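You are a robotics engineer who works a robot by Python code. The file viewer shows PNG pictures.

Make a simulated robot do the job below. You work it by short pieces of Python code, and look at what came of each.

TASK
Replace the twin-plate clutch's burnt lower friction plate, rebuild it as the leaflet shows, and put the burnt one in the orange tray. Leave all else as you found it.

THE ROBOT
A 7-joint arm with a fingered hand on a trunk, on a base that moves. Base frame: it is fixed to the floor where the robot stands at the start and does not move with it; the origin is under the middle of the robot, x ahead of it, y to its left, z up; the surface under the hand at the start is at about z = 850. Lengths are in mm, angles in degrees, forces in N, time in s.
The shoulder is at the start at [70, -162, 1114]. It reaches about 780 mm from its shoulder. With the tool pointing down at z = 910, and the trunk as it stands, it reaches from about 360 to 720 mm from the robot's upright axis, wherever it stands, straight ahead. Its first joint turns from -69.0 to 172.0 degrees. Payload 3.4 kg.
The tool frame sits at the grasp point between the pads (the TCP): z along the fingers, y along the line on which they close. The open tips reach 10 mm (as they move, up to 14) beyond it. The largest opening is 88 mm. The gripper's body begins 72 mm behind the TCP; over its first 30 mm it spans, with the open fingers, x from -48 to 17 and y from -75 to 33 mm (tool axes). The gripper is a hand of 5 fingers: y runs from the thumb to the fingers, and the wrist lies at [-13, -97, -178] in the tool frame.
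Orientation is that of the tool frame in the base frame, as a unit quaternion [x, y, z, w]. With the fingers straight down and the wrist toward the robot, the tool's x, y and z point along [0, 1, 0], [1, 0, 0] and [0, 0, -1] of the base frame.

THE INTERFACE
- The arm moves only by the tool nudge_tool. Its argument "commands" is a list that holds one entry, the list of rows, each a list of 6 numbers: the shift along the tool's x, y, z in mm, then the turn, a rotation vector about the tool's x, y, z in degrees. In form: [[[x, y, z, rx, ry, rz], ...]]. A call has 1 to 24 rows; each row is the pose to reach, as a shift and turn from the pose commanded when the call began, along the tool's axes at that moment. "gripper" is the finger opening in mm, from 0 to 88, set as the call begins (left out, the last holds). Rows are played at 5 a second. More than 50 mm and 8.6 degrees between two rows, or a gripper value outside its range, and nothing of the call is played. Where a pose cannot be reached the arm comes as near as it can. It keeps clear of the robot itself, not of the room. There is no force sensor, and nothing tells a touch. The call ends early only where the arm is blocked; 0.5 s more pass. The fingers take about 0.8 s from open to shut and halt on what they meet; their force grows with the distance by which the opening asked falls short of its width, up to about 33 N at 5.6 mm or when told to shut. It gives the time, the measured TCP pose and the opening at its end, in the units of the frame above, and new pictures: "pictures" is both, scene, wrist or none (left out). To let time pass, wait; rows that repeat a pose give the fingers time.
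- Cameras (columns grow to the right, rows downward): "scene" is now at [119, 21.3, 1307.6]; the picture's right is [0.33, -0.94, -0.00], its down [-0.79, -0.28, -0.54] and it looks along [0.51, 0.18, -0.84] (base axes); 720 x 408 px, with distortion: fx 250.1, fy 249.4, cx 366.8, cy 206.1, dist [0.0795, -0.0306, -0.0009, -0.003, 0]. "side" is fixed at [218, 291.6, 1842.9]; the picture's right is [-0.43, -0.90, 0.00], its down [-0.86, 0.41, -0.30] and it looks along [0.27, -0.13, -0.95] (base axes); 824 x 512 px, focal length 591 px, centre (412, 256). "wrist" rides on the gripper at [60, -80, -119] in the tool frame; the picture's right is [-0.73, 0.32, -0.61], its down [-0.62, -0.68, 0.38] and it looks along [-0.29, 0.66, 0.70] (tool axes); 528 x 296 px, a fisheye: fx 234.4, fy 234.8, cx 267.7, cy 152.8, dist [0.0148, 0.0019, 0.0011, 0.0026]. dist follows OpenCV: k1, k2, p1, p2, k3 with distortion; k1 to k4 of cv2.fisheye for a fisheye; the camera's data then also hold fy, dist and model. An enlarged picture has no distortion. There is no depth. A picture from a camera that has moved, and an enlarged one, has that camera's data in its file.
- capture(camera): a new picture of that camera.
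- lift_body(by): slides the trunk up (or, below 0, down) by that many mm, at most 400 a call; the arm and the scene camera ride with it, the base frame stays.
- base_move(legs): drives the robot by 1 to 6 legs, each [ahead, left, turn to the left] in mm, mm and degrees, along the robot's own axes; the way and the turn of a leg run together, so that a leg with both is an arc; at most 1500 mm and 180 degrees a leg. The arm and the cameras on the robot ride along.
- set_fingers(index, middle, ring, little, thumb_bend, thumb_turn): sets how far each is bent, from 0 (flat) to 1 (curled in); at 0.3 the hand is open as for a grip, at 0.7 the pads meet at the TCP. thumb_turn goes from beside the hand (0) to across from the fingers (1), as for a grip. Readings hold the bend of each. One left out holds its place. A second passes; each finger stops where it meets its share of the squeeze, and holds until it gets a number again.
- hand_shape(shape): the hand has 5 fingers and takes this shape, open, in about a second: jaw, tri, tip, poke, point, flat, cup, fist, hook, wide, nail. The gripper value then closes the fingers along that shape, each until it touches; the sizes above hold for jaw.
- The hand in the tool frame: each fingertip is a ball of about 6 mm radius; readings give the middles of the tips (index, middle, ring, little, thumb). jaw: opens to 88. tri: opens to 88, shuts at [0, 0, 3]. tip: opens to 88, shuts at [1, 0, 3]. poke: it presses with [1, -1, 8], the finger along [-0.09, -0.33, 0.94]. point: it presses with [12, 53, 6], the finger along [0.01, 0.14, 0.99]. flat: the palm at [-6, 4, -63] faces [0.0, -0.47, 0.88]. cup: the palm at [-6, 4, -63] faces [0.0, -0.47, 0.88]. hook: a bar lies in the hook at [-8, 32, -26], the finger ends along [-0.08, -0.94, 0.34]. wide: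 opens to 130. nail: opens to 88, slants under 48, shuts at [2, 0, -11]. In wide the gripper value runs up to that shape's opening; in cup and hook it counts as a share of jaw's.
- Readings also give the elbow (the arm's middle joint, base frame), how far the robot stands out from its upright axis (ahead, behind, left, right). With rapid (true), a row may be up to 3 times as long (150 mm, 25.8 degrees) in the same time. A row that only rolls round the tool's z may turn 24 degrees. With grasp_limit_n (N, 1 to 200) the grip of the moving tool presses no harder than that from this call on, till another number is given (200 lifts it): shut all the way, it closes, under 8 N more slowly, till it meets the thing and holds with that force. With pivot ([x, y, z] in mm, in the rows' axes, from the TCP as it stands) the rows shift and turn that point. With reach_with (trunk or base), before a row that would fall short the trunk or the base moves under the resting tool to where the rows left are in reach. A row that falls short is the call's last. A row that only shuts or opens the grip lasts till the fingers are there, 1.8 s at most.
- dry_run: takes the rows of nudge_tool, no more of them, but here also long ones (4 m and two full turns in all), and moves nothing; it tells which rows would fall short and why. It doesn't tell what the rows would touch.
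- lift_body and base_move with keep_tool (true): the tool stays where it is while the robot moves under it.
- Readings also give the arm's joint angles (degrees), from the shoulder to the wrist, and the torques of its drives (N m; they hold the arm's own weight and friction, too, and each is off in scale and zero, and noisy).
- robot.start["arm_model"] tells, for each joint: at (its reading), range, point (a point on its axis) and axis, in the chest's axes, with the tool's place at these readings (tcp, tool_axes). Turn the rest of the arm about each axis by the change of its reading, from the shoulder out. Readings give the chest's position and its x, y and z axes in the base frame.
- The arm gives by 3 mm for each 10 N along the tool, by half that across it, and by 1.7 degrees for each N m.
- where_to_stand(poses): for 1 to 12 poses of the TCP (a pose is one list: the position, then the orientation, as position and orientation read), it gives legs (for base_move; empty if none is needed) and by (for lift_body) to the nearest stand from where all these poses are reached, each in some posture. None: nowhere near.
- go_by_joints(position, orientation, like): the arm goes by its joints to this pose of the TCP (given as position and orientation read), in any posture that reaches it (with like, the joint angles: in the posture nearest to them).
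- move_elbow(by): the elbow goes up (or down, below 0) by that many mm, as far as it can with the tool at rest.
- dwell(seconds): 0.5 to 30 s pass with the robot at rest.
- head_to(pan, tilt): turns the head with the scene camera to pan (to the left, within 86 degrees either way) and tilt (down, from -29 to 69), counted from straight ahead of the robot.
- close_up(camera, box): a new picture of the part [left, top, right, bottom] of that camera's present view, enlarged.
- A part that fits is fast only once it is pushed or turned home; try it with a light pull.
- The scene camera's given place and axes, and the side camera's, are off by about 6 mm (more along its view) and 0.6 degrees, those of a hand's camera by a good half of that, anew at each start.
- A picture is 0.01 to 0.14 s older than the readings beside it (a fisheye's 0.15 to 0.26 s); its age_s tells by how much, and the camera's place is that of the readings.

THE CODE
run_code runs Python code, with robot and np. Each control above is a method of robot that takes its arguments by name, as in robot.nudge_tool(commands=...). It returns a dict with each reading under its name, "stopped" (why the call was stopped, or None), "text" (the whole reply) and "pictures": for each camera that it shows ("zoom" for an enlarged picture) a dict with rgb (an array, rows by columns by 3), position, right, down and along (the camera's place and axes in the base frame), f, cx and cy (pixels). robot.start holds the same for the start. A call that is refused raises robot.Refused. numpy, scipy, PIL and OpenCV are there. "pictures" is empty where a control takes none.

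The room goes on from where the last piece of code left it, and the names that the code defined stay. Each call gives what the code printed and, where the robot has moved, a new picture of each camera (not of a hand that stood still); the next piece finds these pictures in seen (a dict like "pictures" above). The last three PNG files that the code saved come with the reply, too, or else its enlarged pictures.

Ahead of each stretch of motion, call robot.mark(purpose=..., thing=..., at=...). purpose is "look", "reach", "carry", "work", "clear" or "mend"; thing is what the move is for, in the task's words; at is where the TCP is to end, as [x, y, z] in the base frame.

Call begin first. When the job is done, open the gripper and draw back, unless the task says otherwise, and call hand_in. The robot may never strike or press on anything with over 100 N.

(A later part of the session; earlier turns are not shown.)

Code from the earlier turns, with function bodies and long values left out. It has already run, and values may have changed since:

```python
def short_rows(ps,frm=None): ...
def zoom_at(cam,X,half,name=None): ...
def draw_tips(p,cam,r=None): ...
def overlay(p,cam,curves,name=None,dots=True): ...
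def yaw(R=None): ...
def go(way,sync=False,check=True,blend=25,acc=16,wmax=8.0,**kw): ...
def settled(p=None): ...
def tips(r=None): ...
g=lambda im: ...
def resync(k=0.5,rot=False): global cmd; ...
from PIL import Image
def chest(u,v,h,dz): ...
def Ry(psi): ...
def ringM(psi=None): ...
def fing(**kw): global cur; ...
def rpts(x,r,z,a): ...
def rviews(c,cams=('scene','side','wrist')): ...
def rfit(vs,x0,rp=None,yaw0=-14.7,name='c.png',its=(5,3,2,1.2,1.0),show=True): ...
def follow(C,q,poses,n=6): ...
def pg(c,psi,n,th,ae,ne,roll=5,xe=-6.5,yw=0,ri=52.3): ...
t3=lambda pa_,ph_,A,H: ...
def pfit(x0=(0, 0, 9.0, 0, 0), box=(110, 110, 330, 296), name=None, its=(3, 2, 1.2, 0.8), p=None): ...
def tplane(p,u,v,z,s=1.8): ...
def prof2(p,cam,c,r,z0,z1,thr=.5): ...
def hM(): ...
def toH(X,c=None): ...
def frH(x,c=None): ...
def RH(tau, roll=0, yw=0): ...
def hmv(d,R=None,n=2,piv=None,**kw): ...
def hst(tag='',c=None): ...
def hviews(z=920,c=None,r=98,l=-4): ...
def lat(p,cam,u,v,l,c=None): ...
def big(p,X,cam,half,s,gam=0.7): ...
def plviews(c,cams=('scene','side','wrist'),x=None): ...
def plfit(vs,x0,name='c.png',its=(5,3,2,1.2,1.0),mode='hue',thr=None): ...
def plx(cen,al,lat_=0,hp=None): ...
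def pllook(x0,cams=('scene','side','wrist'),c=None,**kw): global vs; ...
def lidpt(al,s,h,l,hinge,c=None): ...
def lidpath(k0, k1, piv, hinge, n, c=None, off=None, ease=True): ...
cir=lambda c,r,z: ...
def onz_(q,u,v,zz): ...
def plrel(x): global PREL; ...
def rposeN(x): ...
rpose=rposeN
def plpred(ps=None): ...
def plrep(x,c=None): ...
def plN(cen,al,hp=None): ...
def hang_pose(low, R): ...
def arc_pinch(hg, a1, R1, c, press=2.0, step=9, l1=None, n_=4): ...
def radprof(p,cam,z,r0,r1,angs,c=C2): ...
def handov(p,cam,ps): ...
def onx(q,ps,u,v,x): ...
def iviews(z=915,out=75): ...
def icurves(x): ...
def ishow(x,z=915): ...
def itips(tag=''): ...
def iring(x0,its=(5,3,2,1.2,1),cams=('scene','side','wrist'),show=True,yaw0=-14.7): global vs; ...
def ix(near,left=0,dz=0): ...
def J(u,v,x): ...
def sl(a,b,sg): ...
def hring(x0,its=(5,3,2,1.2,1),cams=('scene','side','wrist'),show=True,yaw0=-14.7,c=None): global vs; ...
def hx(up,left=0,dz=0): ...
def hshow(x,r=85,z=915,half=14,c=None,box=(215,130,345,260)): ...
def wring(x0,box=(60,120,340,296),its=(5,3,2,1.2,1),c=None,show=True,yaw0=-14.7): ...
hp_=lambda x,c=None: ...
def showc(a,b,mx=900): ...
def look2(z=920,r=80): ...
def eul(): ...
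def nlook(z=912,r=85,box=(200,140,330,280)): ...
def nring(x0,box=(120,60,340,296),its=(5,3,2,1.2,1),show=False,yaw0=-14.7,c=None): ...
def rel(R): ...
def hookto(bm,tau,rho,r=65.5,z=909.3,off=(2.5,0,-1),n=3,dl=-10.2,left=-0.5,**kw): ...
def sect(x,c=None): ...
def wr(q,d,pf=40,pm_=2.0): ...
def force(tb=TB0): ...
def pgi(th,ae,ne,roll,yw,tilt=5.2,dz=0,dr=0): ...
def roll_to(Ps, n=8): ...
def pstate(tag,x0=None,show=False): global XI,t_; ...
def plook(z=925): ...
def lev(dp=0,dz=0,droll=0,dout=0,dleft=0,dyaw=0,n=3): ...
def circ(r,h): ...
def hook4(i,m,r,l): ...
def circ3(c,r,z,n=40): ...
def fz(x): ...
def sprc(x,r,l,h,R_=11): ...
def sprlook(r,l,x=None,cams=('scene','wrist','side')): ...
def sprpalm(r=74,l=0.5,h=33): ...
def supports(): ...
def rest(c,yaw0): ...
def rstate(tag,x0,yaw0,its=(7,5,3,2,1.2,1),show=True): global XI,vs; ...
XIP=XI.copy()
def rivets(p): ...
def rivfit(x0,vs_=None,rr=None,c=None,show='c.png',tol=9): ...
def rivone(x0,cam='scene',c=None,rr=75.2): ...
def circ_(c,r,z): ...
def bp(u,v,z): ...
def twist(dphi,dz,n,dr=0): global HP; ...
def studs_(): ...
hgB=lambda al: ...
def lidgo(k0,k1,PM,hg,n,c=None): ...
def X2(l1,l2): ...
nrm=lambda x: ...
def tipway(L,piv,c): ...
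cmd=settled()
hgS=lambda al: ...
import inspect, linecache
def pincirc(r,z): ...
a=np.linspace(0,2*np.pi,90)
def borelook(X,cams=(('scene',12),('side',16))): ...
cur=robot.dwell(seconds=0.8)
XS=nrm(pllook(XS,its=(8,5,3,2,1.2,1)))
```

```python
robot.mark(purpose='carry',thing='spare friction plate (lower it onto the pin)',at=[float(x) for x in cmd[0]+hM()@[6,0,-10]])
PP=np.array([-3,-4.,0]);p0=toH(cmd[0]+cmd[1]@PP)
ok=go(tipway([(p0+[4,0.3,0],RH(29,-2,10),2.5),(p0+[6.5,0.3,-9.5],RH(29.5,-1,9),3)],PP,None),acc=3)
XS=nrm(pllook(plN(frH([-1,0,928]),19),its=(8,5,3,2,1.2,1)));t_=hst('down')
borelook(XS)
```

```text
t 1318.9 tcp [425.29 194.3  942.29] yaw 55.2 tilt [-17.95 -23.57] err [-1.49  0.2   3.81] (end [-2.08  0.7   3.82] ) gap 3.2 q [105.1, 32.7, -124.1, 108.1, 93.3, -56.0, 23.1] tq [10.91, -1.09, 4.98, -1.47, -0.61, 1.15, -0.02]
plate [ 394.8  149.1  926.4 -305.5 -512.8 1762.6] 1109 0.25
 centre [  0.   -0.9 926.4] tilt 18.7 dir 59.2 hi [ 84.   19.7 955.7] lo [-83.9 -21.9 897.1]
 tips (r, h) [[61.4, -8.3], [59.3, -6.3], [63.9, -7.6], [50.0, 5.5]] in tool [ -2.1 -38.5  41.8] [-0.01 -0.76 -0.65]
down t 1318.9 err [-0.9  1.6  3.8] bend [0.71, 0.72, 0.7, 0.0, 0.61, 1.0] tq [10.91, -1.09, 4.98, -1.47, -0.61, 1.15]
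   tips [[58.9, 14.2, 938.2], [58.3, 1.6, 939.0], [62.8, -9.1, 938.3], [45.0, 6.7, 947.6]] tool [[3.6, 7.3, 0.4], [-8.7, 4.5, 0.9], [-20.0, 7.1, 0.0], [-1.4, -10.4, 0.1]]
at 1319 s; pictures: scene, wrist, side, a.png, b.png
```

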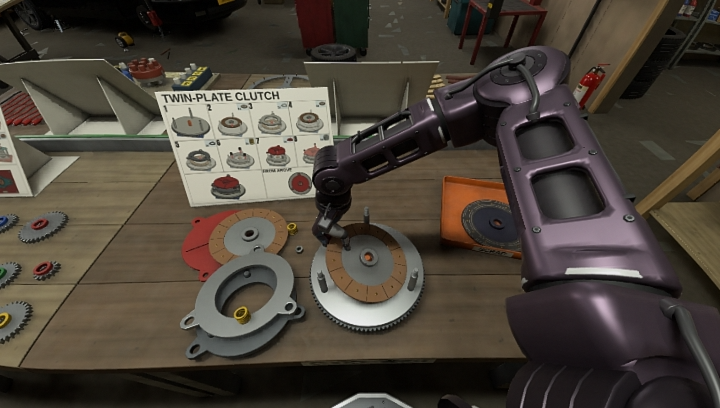

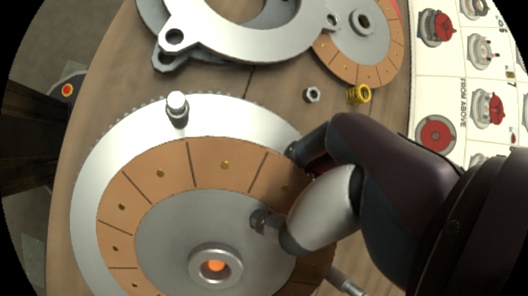

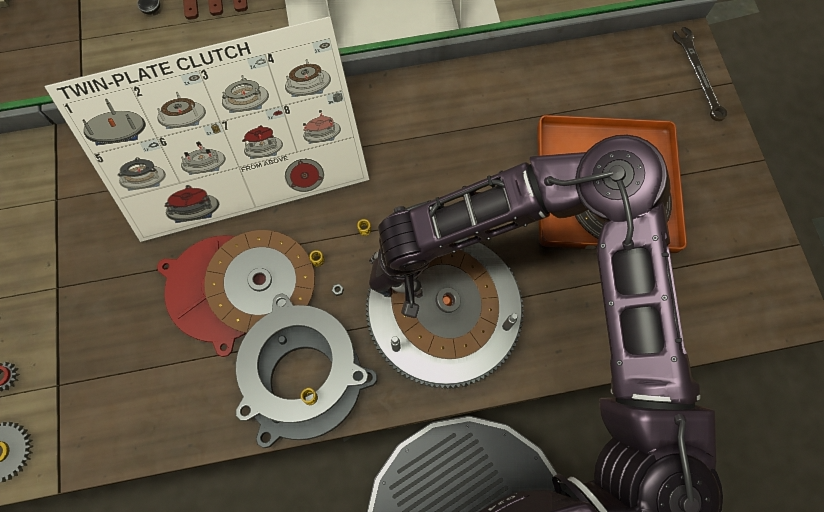

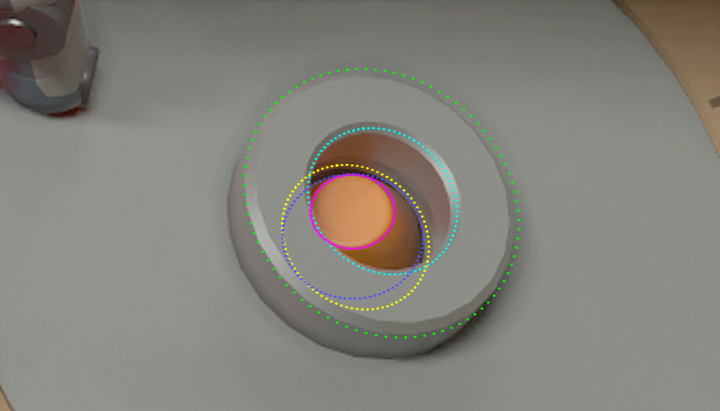

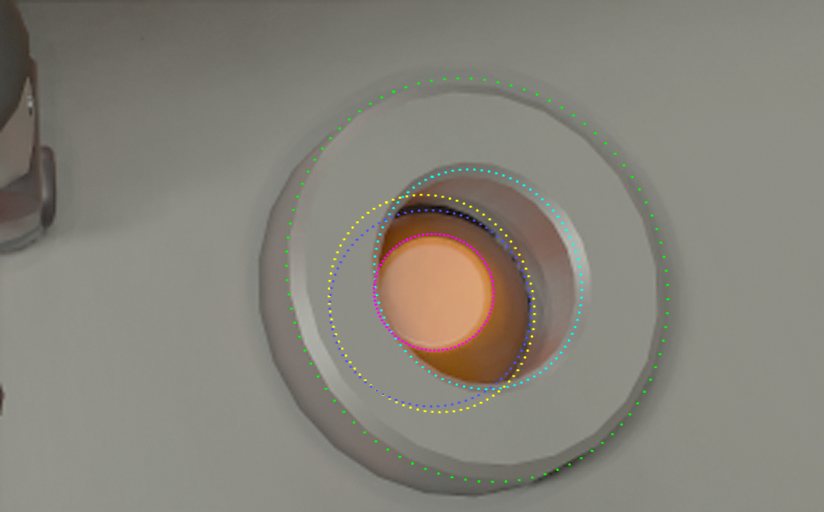

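```python
fing(index=0.70,middle=0.72,ring=0.70,thumb_bend=0.0,thumb_turn=0.8)
XS=nrm(pllook(XS,its=(8,5,3,2,1.2,1)));t_=hst('open')
PMi=np.array([-8.5,5,-0.5])
# clearance of the planned lowering
for p,R in [((62,1,932),RH(25,0,6)),((72,1,918),RH(17,0,3)),((82,1,908),RH(8,0,0)),((90,1,905),RH(3,0,0))]:
    ps=(frH(p)-R@PMi,R)
    tp=toH(ps[0]+np.array(cur['fingertips'])@R.T)
    print(p,tp.round(0).tolist(),short_rows([ps],cmd)[0])
```

```text
1320.3 bend [0.7, 0.71, 0.7, 0.0, 0.15, 0.77] tips [[5.4, 6.0, 1.8], [-8.6, 4.6, 2.7], [-21.9, 6.6, -0.2], [27.1, -61.9, -6.6]] None
plate [ 393.5  149.6  925.6 -105.2 -228.7  741.7] 1234 0.15
 centre [ -0.5   0.4 925.6] tilt 18.7 dir 65.3 hi [ 80.9  29.6 955. ] lo [-81.7 -29.2 896.3]
 tips (r, h) [[60.7, -10.4], [59.6, -9.4], [66.2, -8.4], [36.1, 44.6]] in tool [ -0.2 -42.1  39.9] [-0.04 -0.74 -0.67]
open t 1320.3 err [0.6 1.  1.1] bend [0.7, 0.71, 0.7, 0.0, 0.15, 0.77] tq [12.42, -1.68, 4.96, -0.66, 0.32, -0.19]
   tips [[58.6, 15.1, 935.2], [59.1, 1.0, 934.8], [64.3, -11.7, 936.1], [1.1, 27.2, 976.4]] tool [[5.4, 6.0, 1.8], [-8.6, 4.6, 2.7], [-21.9, 6.6, -0.2], [27.1, -61.9, -6.6]]
(62, 1, 932) [[60.0, 15.0, 929.0], [60.0, 1.0, 929.0], [65.0, -12.0, 931.0], [131.0, -28.0, 935.0], [1.0, 30.0, 966.0]] []
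(72, 1, 918) [[72.0, 15.0, 916.0], [71.0, 1.0, 915.0], [74.0, -12.0, 917.0], [139.0, -31.0, 930.0], [8.0, 33.0, 943.0]] []
(82, 1, 908) [[83.0, 15.0, 906.0], [81.0, 1.0, 905.0], [84.0, -12.0, 907.0], [144.0, -35.0, 930.0], [17.0, 37.0, 923.0]] []
(90, 1, 905) [[91.0, 15.0, 903.0], [89.0, 1.0, 902.0], [92.0, -12.0, 905.0], [150.0, -35.0, 932.0], [24.0, 37.0, 915.0]] []
at 1320 s; pictures: scene, wrist, side
```

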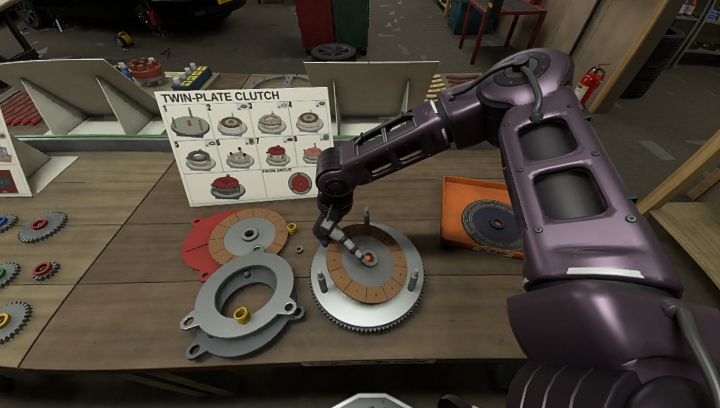

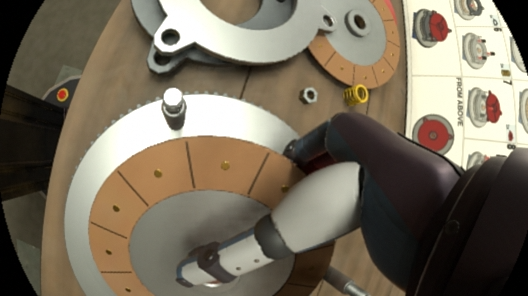

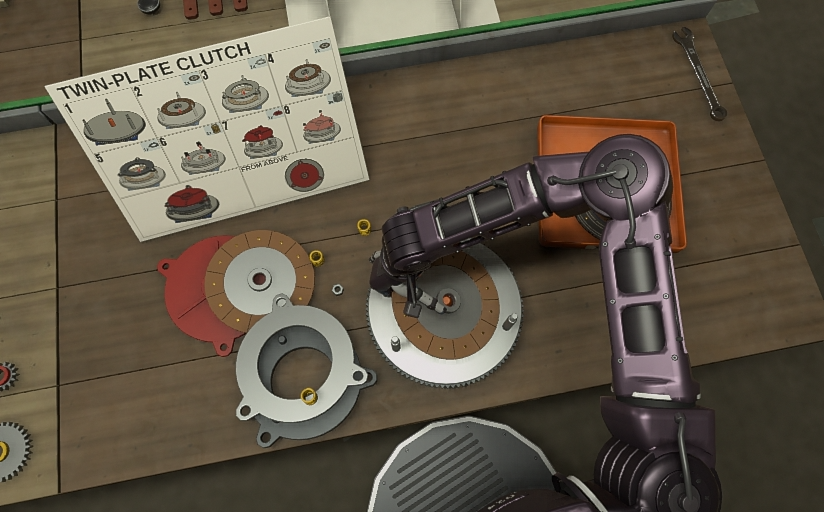

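```python
PMi=np.array([-8.6,4.6,2.2])
ok=go(tipway([((62,0,929),RH(25,0,6),3.5),((70,0,918),RH(19,0,3),3.5)],PMi,None),acc=3)
XS=nrm(pllook(plN(frH([0,0,918]),13,hp=55),its=(12,8,5,3,2,1.2,1)));t_=hst('low')
```

```text
t 1322.3 tcp [433.38 202.54 922.85] yaw 48.4 tilt [-12.67 -13.89] err [-1.17  0.04  1.27] (end [-1.24  1.    0.32] ) gap 54.6 q [102.3, 37.7, -124.7, 114.2, 75.3, -46.9, 39.6] tq [11.04, -0.88, 5.28, -0.45, -0.03, 0.24, -0.01]
plate [394.3 150.8 920.8  -2.8  -3.7  19.1] 1006 0.18
 centre [  0.9   0.6 920.8] tilt 13.6 dir 52.5 hi [ 88.9  11.9 942.2] lo [-87.2 -10.2 899.4]
 tips (r, h) [[67.6, -17.3], [66.1, -15.4], [71.0, -16.4], [36.2, 24.8]] in tool [ -5.6 -60.9  22.8] [-0.01 -0.54 -0.84]
low t 1322.3 err [-0.5  1.2  0.8] bend [0.72, 0.72, 0.7, 0.0, 0.13, 0.77] tq [11.04, -0.88, 5.28, -0.45, -0.03, 0.24]
   tips [[69.0, 15.6, 919.8], [68.7, 1.3, 921.3], [72.3, -13.9, 920.7], [7.8, 33.6, 949.0]] tool [[5.8, 4.5, 1.2], [-8.5, 3.0, 0.1], [-23.9, 5.8, -0.3], [27.1, -61.9, -6.6]]
at 1322 s; pictures: scene, wrist, side
```

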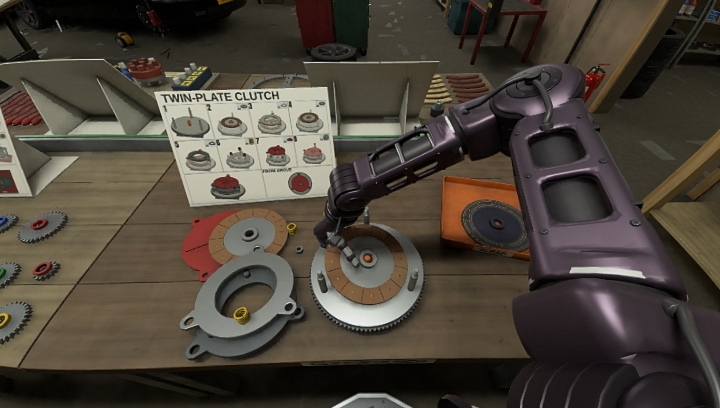

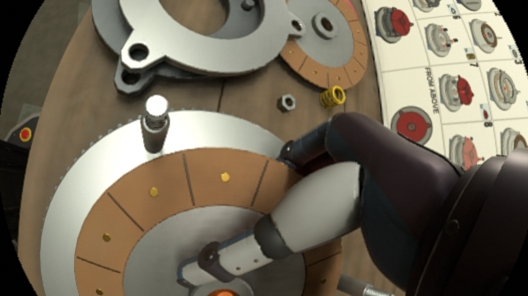

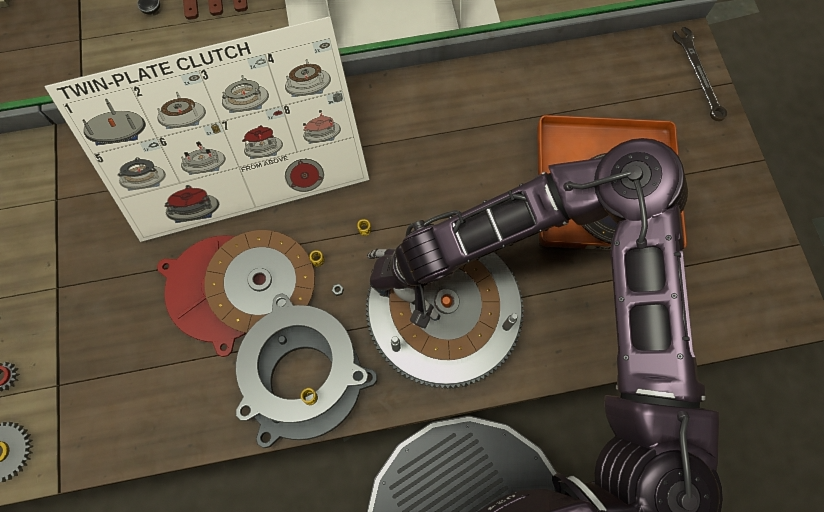

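```python
robot.mark(purpose='work',thing='spare friction plate (press its high side down the pin)',at=[float(x) for x in frH([84,-5,910])])
PMi=np.array([-8.5,3.8,0.8])
ok=go(tipway([((86,-2,925),RH(25,0,2),6)],PMi,None),acc=4)
fing(thumb_bend=0.36,thumb_turn=1.0)
t_=hst('thumb over');plrep(XS)
ok=go(tipway([((86,-2,912),RH(25,0,2),2.5)],PMi,None),acc=3)
XS=nrm(pllook(plN(frH([0,0,913]),8,hp=50),its=(12,8,5,3,2,1.2,1)));t_=hst('pressed')
```

```text
t 1323.6 tcp [448.32 214.25 928.93] yaw 47.2 tilt [-16.58 -17.7 ] err [0.61 1.31 1.6 ] (end [-0.6   1.26  1.67] ) gap 54.9 q [102.3, 31.5, -124.0, 105.8, 85.9, -50.7, 33.7] tq [12.92, -0.87, 5.42, -0.91, 0.11, 0.0, 0.0]
1325.0 bend [0.72, 0.72, 0.7, 0.0, 0.36, 0.98] tips [[5.8, 4.5, 1.2], [-9.9, 0.7, 2.1], [-23.9, 5.8, -0.3], [-0.4, -43.3, 3.1]] None
thumb over t 1325.0 err [1.2 0.9 1.8] bend [0.72, 0.72, 0.7, 0.0, 0.36, 0.98] tq [12.52, -0.82, 5.48, -0.62, 0.06, 0.05]
   tips [[87.2, 13.2, 926.2], [83.9, -2.6, 926.9], [90.0, -16.4, 926.9], [43.3, 5.5, 944.6]] tool [[5.8, 4.5, 1.2], [-9.9, 0.7, 2.1], [-23.9, 5.8, -0.3], [-0.4, -43.3, 3.1]]
 centre [  0.9   0.6 920.8] tilt 13.6 dir 52.5 hi [ 88.9  11.9 942.2] lo [-87.2 -10.2 899.4]
 tips (r, h) [[86.0, -15.3], [82.2, -13.3], [89.8, -14.3], [47.1, 13.1]] in tool [ -4.  -71.8  42.6] [-0.02 -0.62 -0.78]
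t 1326.7 tcp [447.73 214.89 915.02] yaw 47.2 tilt [-16.65 -17.58] err [0.03 1.95 0.68] (end [-0.4   2.36  1.37] ) gap 34.4 q [100.4, 31.0, -124.5, 104.9, 84.1, -49.6, 34.5] tq [13.76, -1.4, 6.21, -1.12, 0.11, 0.1, -0.06]
plate [  394.5   151.    907.7  -740.8 -1117.2 10723. ] 1145 0.16
 centre [  1.1   0.6 907.7] tilt 7.1 dir 56.5 hi [ 90.   18.3 919. ] lo [-87.8 -16.7 896.4]
 tips (r, h) [[87.3, -5.9], [89.4, -7.8], [91.0, -6.7], [45.3, 17.7]] in tool [ -4.9 -72.   42.1] [-0.02 -0.53 -0.85]
pressed t 1326.7 err [1.4 1.7 1. ] bend [0.71, 0.7, 0.7, 0.0, 0.36, 0.98] tq [13.76, -1.4, 6.21, -1.12, 0.11, 0.1]
   tips [[87.4, 14.2, 912.7], [90.8, 2.1, 910.8], [91.0, -15.2, 911.6], [43.5, 6.3, 930.9]] tool [[6.0, 4.4, 0.9], [-6.2, 7.9, 1.3], [-23.5, 7.2, 0.7], [-0.4, -43.3, 3.1]]
at 1327 s; pictures: scene, wrist, side
```

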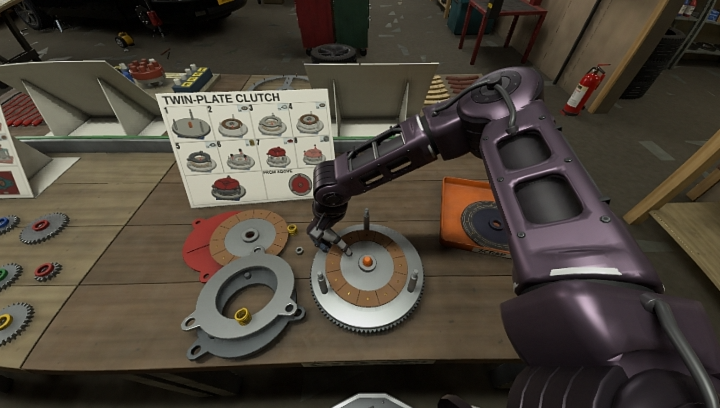

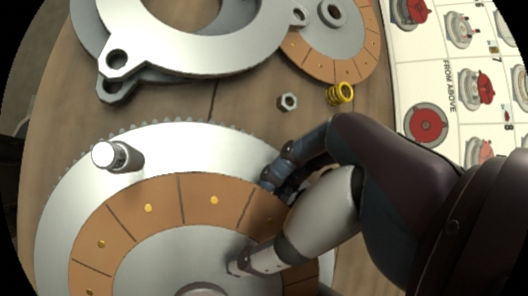

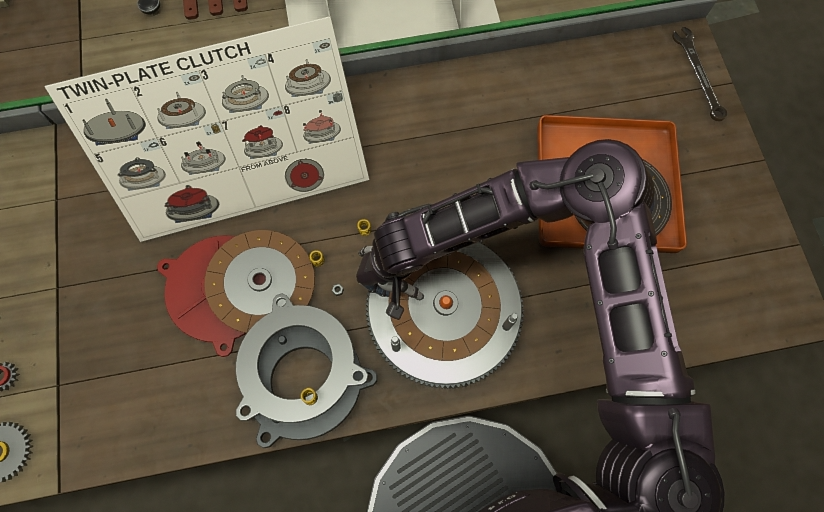

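```python
robot.mark(purpose='carry',thing='spare friction plate (lay it flat)',at=[float(x) for x in frH([100,-5,906])])
PMi=np.array([-8.5,5.5,1.0])
ok=go(tipway([((87,-2,905.3),RH(20,0,1),2.5),((102,-2,905.0),RH(20,0,1),3)],PMi,None),acc=3)
XS=nrm(pllook(plN(frH([0,0,899]),1,hp=50),its=(8,5,3,2,1.2,1)));t_=hst('out')
a1=zoom_at('scene',frH([0,0,905]),70);Image.fromarray(g(a1['rgb'])).save('a.png')
```

```text
t 1329.1 tcp [457.97 224.35 910.64] yaw 46.3 tilt [-13.4 -13.8] err [0.14 1.14 2.82] (end [-1.43  1.79  2.68] ) gap 33.3 q [98.9, 31.8, -123.8, 105.4, 77.5, -45.9, 38.9] tq [11.91, -1.42, 5.44, -0.76, -0.02, 0.21, -0.03]
plate [ 393.6  150.7  897.4   16.3  -59.5 6530.9] 1105 0.25
 centre [  0.3   1.1 897.4] tilt 0.5 dir 105.3 hi [ 46.1  80.  898.3] lo [-45.3 -78.1 896.6]
 tips (r, h) [[101.9, 11.5], [101.8, 11.2], [104.4, 10.5], [56.0, 24.5]] in tool [ -5.1 -87.3  45.2] [-0.01 -0.34 -0.94]
out t 1329.1 err [0.6 1.5 2.8] bend [0.72, 0.72, 0.7, 0.0, 0.36, 0.98] tq [11.91, -1.42, 5.44, -0.76, -0.02, 0.21]
   tips [[101.2, 14.3, 909.5], [101.9, -1.4, 909.1], [103.3, -15.3, 908.3], [55.8, 6.7, 922.2]] tool [[6.3, 3.9, -0.2], [-9.4, 4.4, 0.0], [-23.3, 5.7, 0.3], [-0.4, -43.3, 3.1]]
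at 1329 s; pictures: scene, wrist, side, a.png
```

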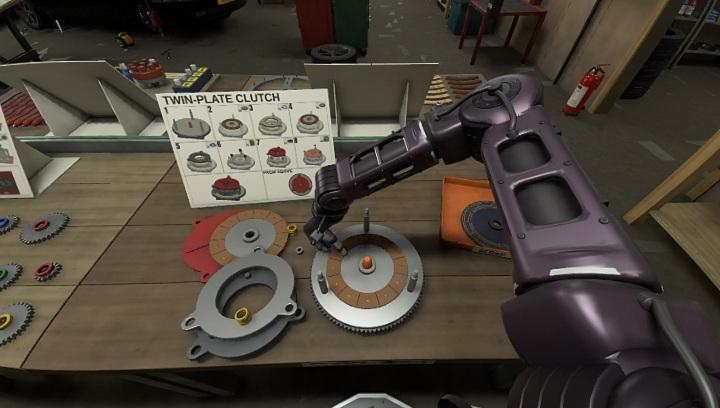

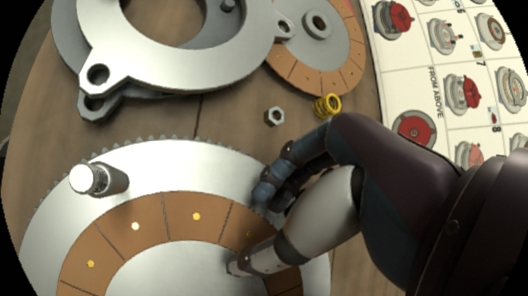

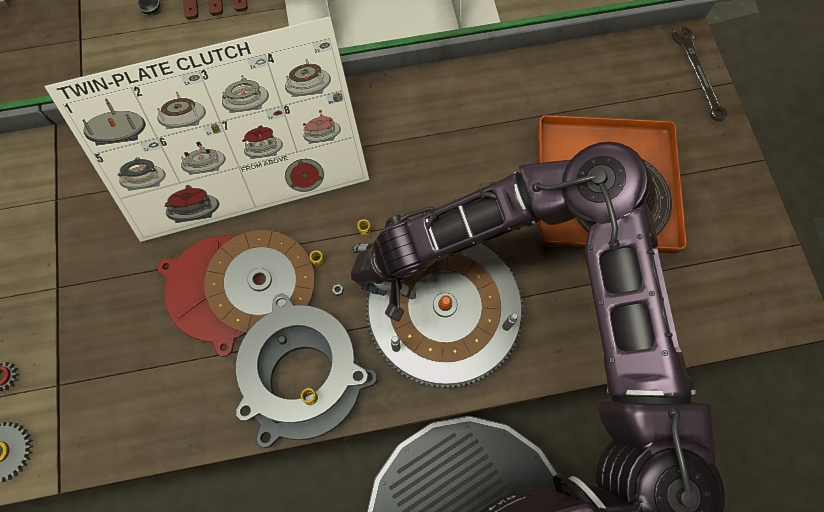

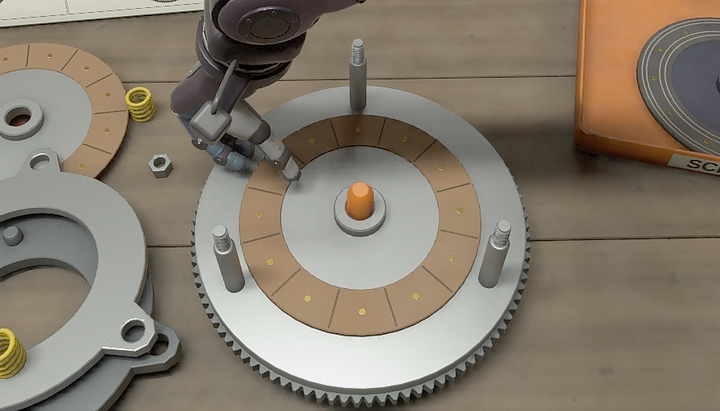

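```python
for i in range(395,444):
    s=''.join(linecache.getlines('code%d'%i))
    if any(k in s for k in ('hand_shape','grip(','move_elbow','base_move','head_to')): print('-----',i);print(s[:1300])
print(cur['text'])
```

```text
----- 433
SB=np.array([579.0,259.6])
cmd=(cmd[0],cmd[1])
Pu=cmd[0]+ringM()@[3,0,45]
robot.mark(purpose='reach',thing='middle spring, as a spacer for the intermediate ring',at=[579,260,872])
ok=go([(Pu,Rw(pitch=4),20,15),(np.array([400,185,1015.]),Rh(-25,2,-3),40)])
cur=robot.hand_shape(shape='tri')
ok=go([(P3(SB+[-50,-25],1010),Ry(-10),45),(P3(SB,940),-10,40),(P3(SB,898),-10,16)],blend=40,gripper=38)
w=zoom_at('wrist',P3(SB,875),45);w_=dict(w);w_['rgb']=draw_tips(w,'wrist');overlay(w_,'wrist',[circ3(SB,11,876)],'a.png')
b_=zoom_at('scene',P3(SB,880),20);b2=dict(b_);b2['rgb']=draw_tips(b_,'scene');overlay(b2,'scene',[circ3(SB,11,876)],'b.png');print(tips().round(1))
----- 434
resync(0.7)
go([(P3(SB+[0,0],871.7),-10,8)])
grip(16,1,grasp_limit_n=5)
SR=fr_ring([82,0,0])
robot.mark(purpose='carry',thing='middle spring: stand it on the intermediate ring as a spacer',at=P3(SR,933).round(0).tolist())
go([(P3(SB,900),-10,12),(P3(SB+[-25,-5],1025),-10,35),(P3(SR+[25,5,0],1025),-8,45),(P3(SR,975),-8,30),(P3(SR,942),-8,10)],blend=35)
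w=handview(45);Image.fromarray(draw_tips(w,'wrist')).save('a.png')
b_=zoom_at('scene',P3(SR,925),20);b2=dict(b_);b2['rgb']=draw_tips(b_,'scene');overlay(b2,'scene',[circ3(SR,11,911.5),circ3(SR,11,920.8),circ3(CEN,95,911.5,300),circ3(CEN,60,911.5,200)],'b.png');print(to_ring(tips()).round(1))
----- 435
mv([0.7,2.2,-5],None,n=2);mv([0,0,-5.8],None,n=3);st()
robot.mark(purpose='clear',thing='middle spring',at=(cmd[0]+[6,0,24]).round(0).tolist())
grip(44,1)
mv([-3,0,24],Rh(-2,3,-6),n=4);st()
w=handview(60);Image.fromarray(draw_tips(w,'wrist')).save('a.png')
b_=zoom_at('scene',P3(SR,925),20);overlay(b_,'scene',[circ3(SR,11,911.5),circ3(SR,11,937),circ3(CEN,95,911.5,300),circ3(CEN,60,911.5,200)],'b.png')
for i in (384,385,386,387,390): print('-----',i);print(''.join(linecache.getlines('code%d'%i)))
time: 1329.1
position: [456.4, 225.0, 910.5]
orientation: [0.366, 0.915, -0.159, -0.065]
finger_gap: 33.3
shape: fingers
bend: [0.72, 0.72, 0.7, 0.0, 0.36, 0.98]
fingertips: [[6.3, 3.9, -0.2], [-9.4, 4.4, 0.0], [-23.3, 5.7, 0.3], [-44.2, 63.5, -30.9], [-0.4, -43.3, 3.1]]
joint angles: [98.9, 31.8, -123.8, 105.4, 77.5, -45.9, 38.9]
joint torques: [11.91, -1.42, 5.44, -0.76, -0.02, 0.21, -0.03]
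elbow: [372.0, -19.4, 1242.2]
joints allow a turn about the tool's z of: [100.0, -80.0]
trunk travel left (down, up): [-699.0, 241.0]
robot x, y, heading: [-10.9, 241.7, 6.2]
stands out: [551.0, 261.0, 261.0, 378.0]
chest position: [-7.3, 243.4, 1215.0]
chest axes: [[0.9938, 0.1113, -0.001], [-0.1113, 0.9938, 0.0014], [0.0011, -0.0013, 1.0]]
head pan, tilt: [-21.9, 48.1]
at 1329 s; pictures: none, as the robot has not moved
```

```python
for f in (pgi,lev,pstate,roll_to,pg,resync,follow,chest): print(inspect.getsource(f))
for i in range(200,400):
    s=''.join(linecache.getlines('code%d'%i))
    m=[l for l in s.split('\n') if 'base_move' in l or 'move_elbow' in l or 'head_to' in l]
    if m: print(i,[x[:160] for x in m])
PSI=2.0
vs=rviews(XIP[:3],('scene','side'));XI,n_,e_=rfit(vs,XIP,yaw0=-4.7,its=(5,3,2,1.2,1),show=False);print(XI,n_,e_)
sprlook(69,0,cams=('scene','side'))
```

```text
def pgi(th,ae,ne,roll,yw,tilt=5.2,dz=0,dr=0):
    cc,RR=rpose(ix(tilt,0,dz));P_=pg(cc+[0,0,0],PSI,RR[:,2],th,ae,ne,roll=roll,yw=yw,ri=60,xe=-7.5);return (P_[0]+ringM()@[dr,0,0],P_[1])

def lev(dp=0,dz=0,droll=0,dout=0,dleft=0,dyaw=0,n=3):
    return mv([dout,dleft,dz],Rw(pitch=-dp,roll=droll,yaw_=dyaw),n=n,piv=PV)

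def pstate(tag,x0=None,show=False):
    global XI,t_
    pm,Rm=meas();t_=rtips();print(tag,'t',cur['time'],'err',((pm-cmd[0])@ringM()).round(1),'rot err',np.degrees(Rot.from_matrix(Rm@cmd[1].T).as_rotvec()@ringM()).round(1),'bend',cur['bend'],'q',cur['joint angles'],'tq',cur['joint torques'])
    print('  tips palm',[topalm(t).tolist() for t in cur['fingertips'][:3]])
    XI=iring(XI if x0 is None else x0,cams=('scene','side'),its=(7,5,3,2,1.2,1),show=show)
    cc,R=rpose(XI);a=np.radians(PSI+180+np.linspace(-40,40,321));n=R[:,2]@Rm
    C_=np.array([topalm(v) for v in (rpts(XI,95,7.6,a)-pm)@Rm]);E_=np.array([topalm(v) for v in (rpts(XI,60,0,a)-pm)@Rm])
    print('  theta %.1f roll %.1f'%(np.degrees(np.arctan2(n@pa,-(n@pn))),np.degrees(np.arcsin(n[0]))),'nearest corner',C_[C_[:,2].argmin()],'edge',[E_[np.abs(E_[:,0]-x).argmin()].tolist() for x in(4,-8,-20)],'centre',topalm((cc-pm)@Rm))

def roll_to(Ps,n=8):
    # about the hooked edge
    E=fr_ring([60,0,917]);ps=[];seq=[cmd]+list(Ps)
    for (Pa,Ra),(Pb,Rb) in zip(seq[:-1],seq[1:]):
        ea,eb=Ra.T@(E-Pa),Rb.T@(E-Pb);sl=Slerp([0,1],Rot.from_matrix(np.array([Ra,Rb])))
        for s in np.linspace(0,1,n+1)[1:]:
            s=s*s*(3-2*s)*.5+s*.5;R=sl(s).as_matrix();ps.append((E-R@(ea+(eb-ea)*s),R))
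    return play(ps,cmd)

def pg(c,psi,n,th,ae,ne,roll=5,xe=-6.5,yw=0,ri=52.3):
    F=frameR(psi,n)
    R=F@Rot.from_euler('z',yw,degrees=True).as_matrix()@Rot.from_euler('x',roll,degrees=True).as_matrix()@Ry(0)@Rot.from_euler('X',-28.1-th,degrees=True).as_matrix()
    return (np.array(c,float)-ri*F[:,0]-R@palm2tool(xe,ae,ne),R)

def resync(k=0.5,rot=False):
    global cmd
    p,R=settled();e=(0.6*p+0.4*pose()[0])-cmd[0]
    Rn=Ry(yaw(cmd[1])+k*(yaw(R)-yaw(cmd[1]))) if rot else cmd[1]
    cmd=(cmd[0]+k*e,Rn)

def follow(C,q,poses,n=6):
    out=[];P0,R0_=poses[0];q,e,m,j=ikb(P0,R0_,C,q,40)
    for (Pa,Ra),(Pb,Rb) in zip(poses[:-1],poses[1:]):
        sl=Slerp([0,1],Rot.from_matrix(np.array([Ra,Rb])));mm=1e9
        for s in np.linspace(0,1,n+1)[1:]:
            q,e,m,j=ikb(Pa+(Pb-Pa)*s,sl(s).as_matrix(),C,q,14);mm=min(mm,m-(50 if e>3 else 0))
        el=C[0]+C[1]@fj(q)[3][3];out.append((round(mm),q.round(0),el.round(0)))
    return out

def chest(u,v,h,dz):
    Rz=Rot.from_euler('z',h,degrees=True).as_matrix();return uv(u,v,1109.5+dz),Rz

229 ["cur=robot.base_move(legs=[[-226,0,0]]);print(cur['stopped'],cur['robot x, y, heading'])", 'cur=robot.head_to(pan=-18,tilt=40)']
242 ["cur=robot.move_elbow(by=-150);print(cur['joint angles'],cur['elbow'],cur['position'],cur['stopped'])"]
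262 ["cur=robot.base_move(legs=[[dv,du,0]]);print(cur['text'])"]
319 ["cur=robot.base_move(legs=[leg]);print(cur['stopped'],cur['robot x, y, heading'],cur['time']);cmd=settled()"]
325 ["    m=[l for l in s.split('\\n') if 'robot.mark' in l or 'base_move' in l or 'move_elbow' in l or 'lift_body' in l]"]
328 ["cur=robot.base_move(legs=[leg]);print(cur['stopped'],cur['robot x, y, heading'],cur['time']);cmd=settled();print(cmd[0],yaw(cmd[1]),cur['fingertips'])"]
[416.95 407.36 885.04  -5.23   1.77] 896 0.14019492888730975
at 1329 s; pictures: a.png, c.png
```

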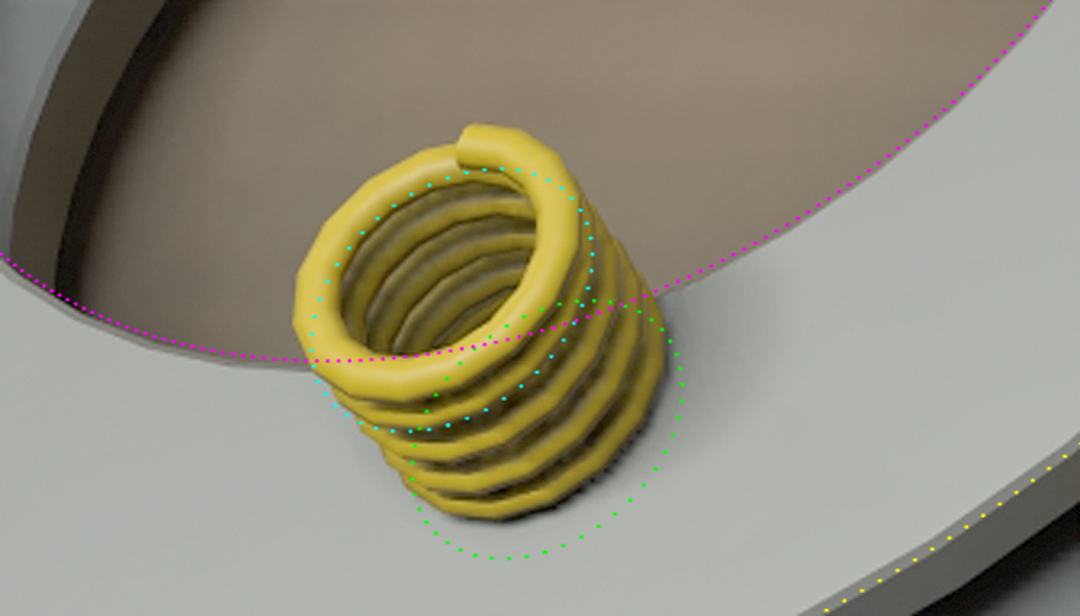

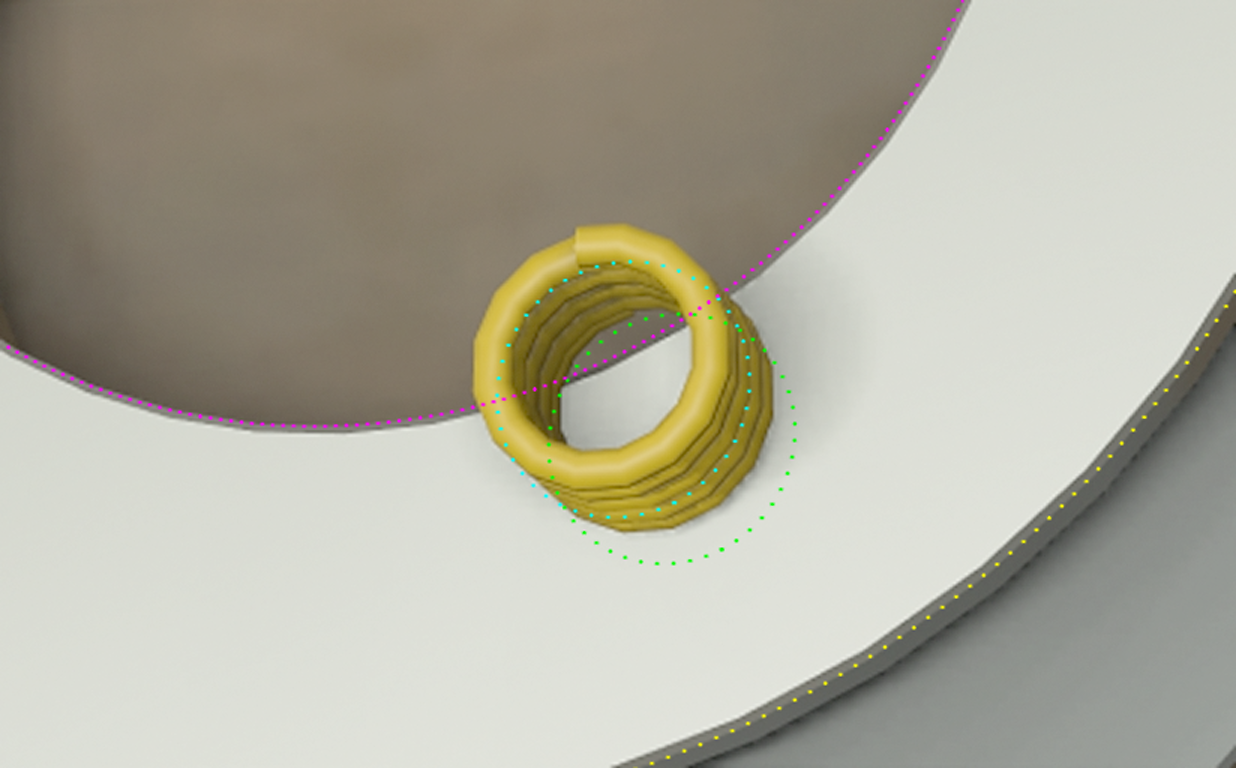

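```python
robot.mark(purpose='clear',thing='spare friction plate',at=[462,232,1015])
ok=go([(cmd[0]+hM()@[4,0,30],cmd[1],14,12),(np.array([462,236,1015.]),Ry(22),35)],acc=9)
cur=robot.hand_shape(shape='tri')
def legto(xy,h):
    x,y,h0=cur['robot x, y, heading'];d=np.array(xy)-[x,y];tn=h-h0;a=np.radians(h0+tn/2);k=1/np.sinc(np.radians(tn)/2/np.pi)
    return [round(float(k*(d@[np.cos(a),np.sin(a)])),1),round(float(k*(d@[-np.sin(a),np.cos(a)])),1),round(float(tn),1)]
leg=legto((-89.9,434.1),-13.5);print(leg)
robot.mark(purpose='reach',thing='spacer spring on the intermediate ring',at=[351,405,915])
cur=robot.base_move(legs=[leg]);print(cur['stopped'],cur['robot x, y, heading'],cur['time']);cmd=settled();print(cmd[0],yaw(cmd[1]),cur['joint angles'],cur['elbow'])
vs=rviews(XIP[:3],('scene','side'));XI,n_,e_=rfit(vs,XIP,yaw0=-4.7,its=(5,3,2,1.2,1),show=False);print(XI,n_,e_)
sprlook(65.8,0.7,cams=('scene','side'))
```

```text
t 1331.5 tcp [ 462.8   237.27 1016.8 ] yaw 22.1 tilt [0.22 0.3 ] err [0.8  1.27 1.8 ] (end [-0.6  2.6  0.1] ) gap 33.2 q [108.4, 39.3, -116.5, 126.1, 53.5, -60.5, 84.5] tq [11.12, -2.04, 5.31, -0.94, -0.23, 0.02, -0.09]
[-91.5, 187.9, -19.7]
None [-83.1, 435.7, -13.9] 1334.4
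[ 353.13  264.64 1016.15] 1.8444268378770399 [108.5, 39.2, -116.5, 126.0, 53.6, -60.5, 84.4] [140.7, 29.2, 1282.3]
[417.13 407.33 884.82  -5.11   1.61] 876 0.11469159447756147
at 1334 s; pictures: scene, wrist, side, a.png, c.png
```

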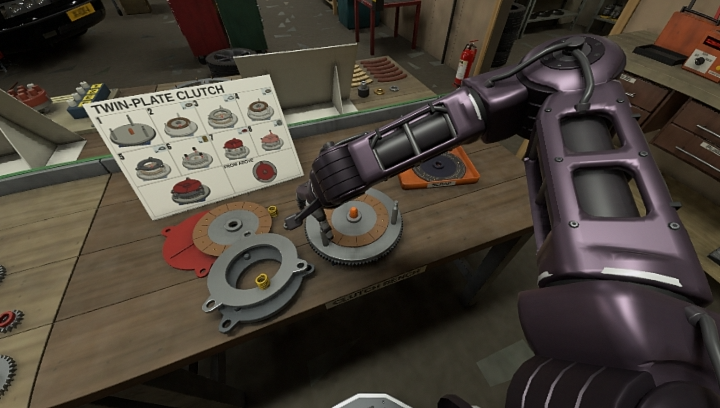

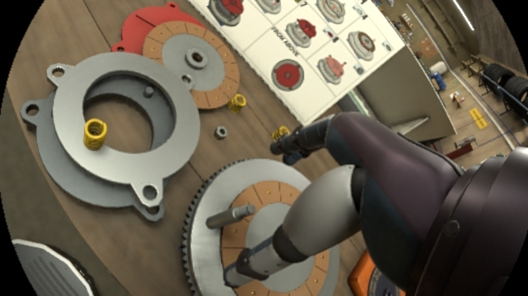

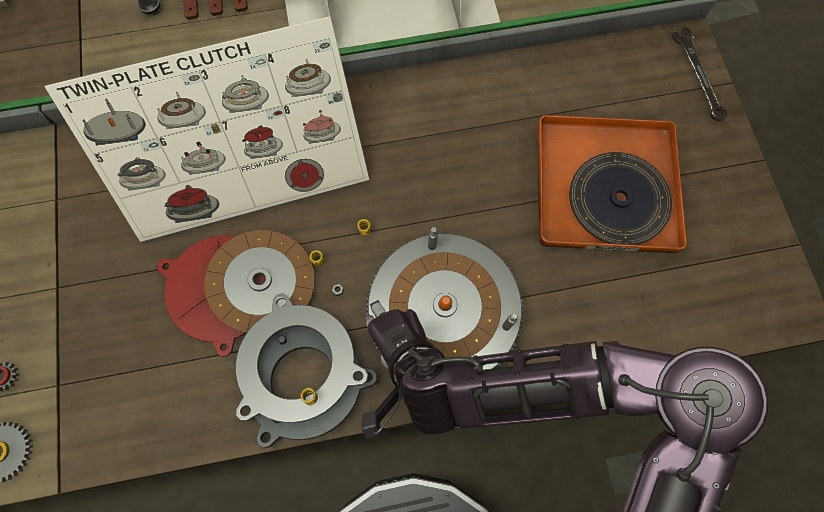

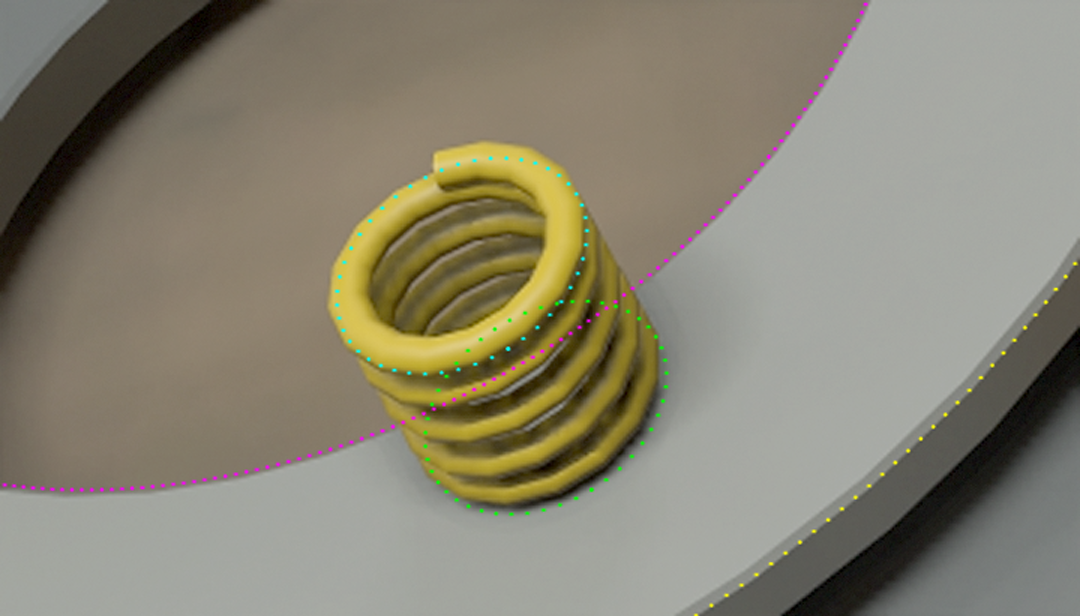

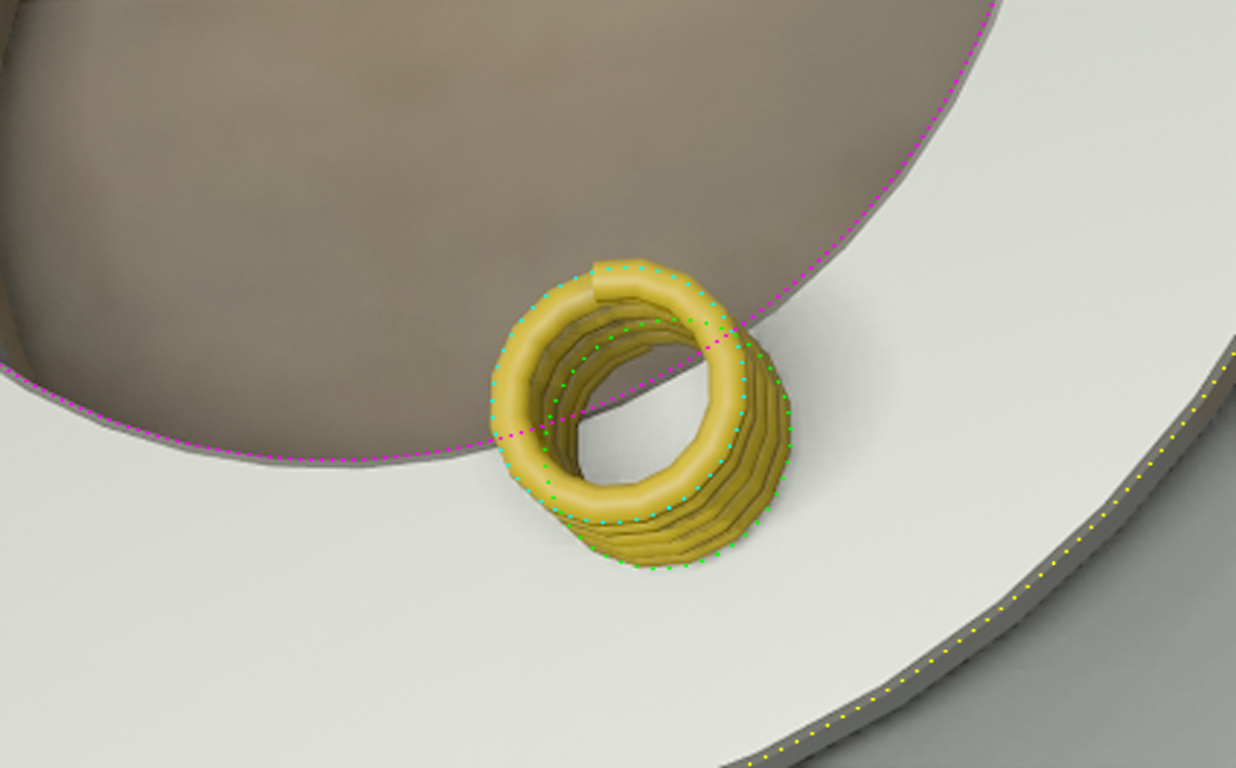

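```python
cc,RR=rpose(XI);SPb=cc+RR@ringM()@[65.6,0.6,8];SPt=cc+RR@ringM()@[65.6,0.6,33];print(SPb,SPt)
Rs_=RR@Ry(2.0)
Pg=cc+RR@ringM()@[65.6,0.6,8+21.2]+[1,0,-4.5]
ok=go([(np.array([356,360,985.]),Rs_,40,35),(Pg+RR[:,2]*26,Rs_,16)],gripper=38)
w=zoom_at('wrist',SPt+[0,0,-8],45);w_=dict(w);w_['rgb']=draw_tips(w,'wrist');overlay(w_,'wrist',[sprc(XI,65.6,0.6,33),sprc(XI,65.6,0.6,33)+[1,0,-4.5]],'a.png')
b_=zoom_at('scene',SPt+[0,0,5],16);b2=dict(b_);b2['rgb']=draw_tips(b_,'scene');overlay(b2,'scene',[sprc(XI,65.6,0.6,33)],'b.png');print(tips().round(1))
for cams in (('wrist',),('wrist','scene'),('wrist','side')):
    vs=rviews(XI[:3],cams);x_,n_,e_=rfit(vs,XI,yaw0=-4.7,its=(7,5,3,2,1.2,1),show=(len(cams)==1));print(cams,x_,n_,e_)
```

```text
[352.52 405.34 898.58] [354.74 404.64 923.47]
t 1336.6 tcp [354.88 401.86 940.88] yaw 1.8 tilt [-4.99  1.66] err [-2.84 -2.16 -0.2 ] (end [-3.02 -2.72 -0.68] ) gap 37.0 q [95.2, 12.6, -113.8, 113.5, 50.6, -66.9, 99.5] tq [12.12, -0.03, 5.3, 0.08, -0.36, 0.01, -0.01]
[[379.1 409.3 936. ]
 [380.1 395.2 935.3]
 [353.4 379.2 986.5]
 [354.3 369.6 992.3]
 [329.5 400.7 941.9]]
('wrist',) [415.69 406.88 881.75  -5.5    1.88] 391 0.14245661079665375
('wrist', 'scene') [416.46 407.34 882.39  -7.21   1.28] 613 0.23693419087695533
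('wrist', 'side') [417.85 407.36 880.73  -4.     0.93] 747 0.2597032483171465
at 1337 s; pictures: scene, wrist, side, a.png, b.png, c.png
```

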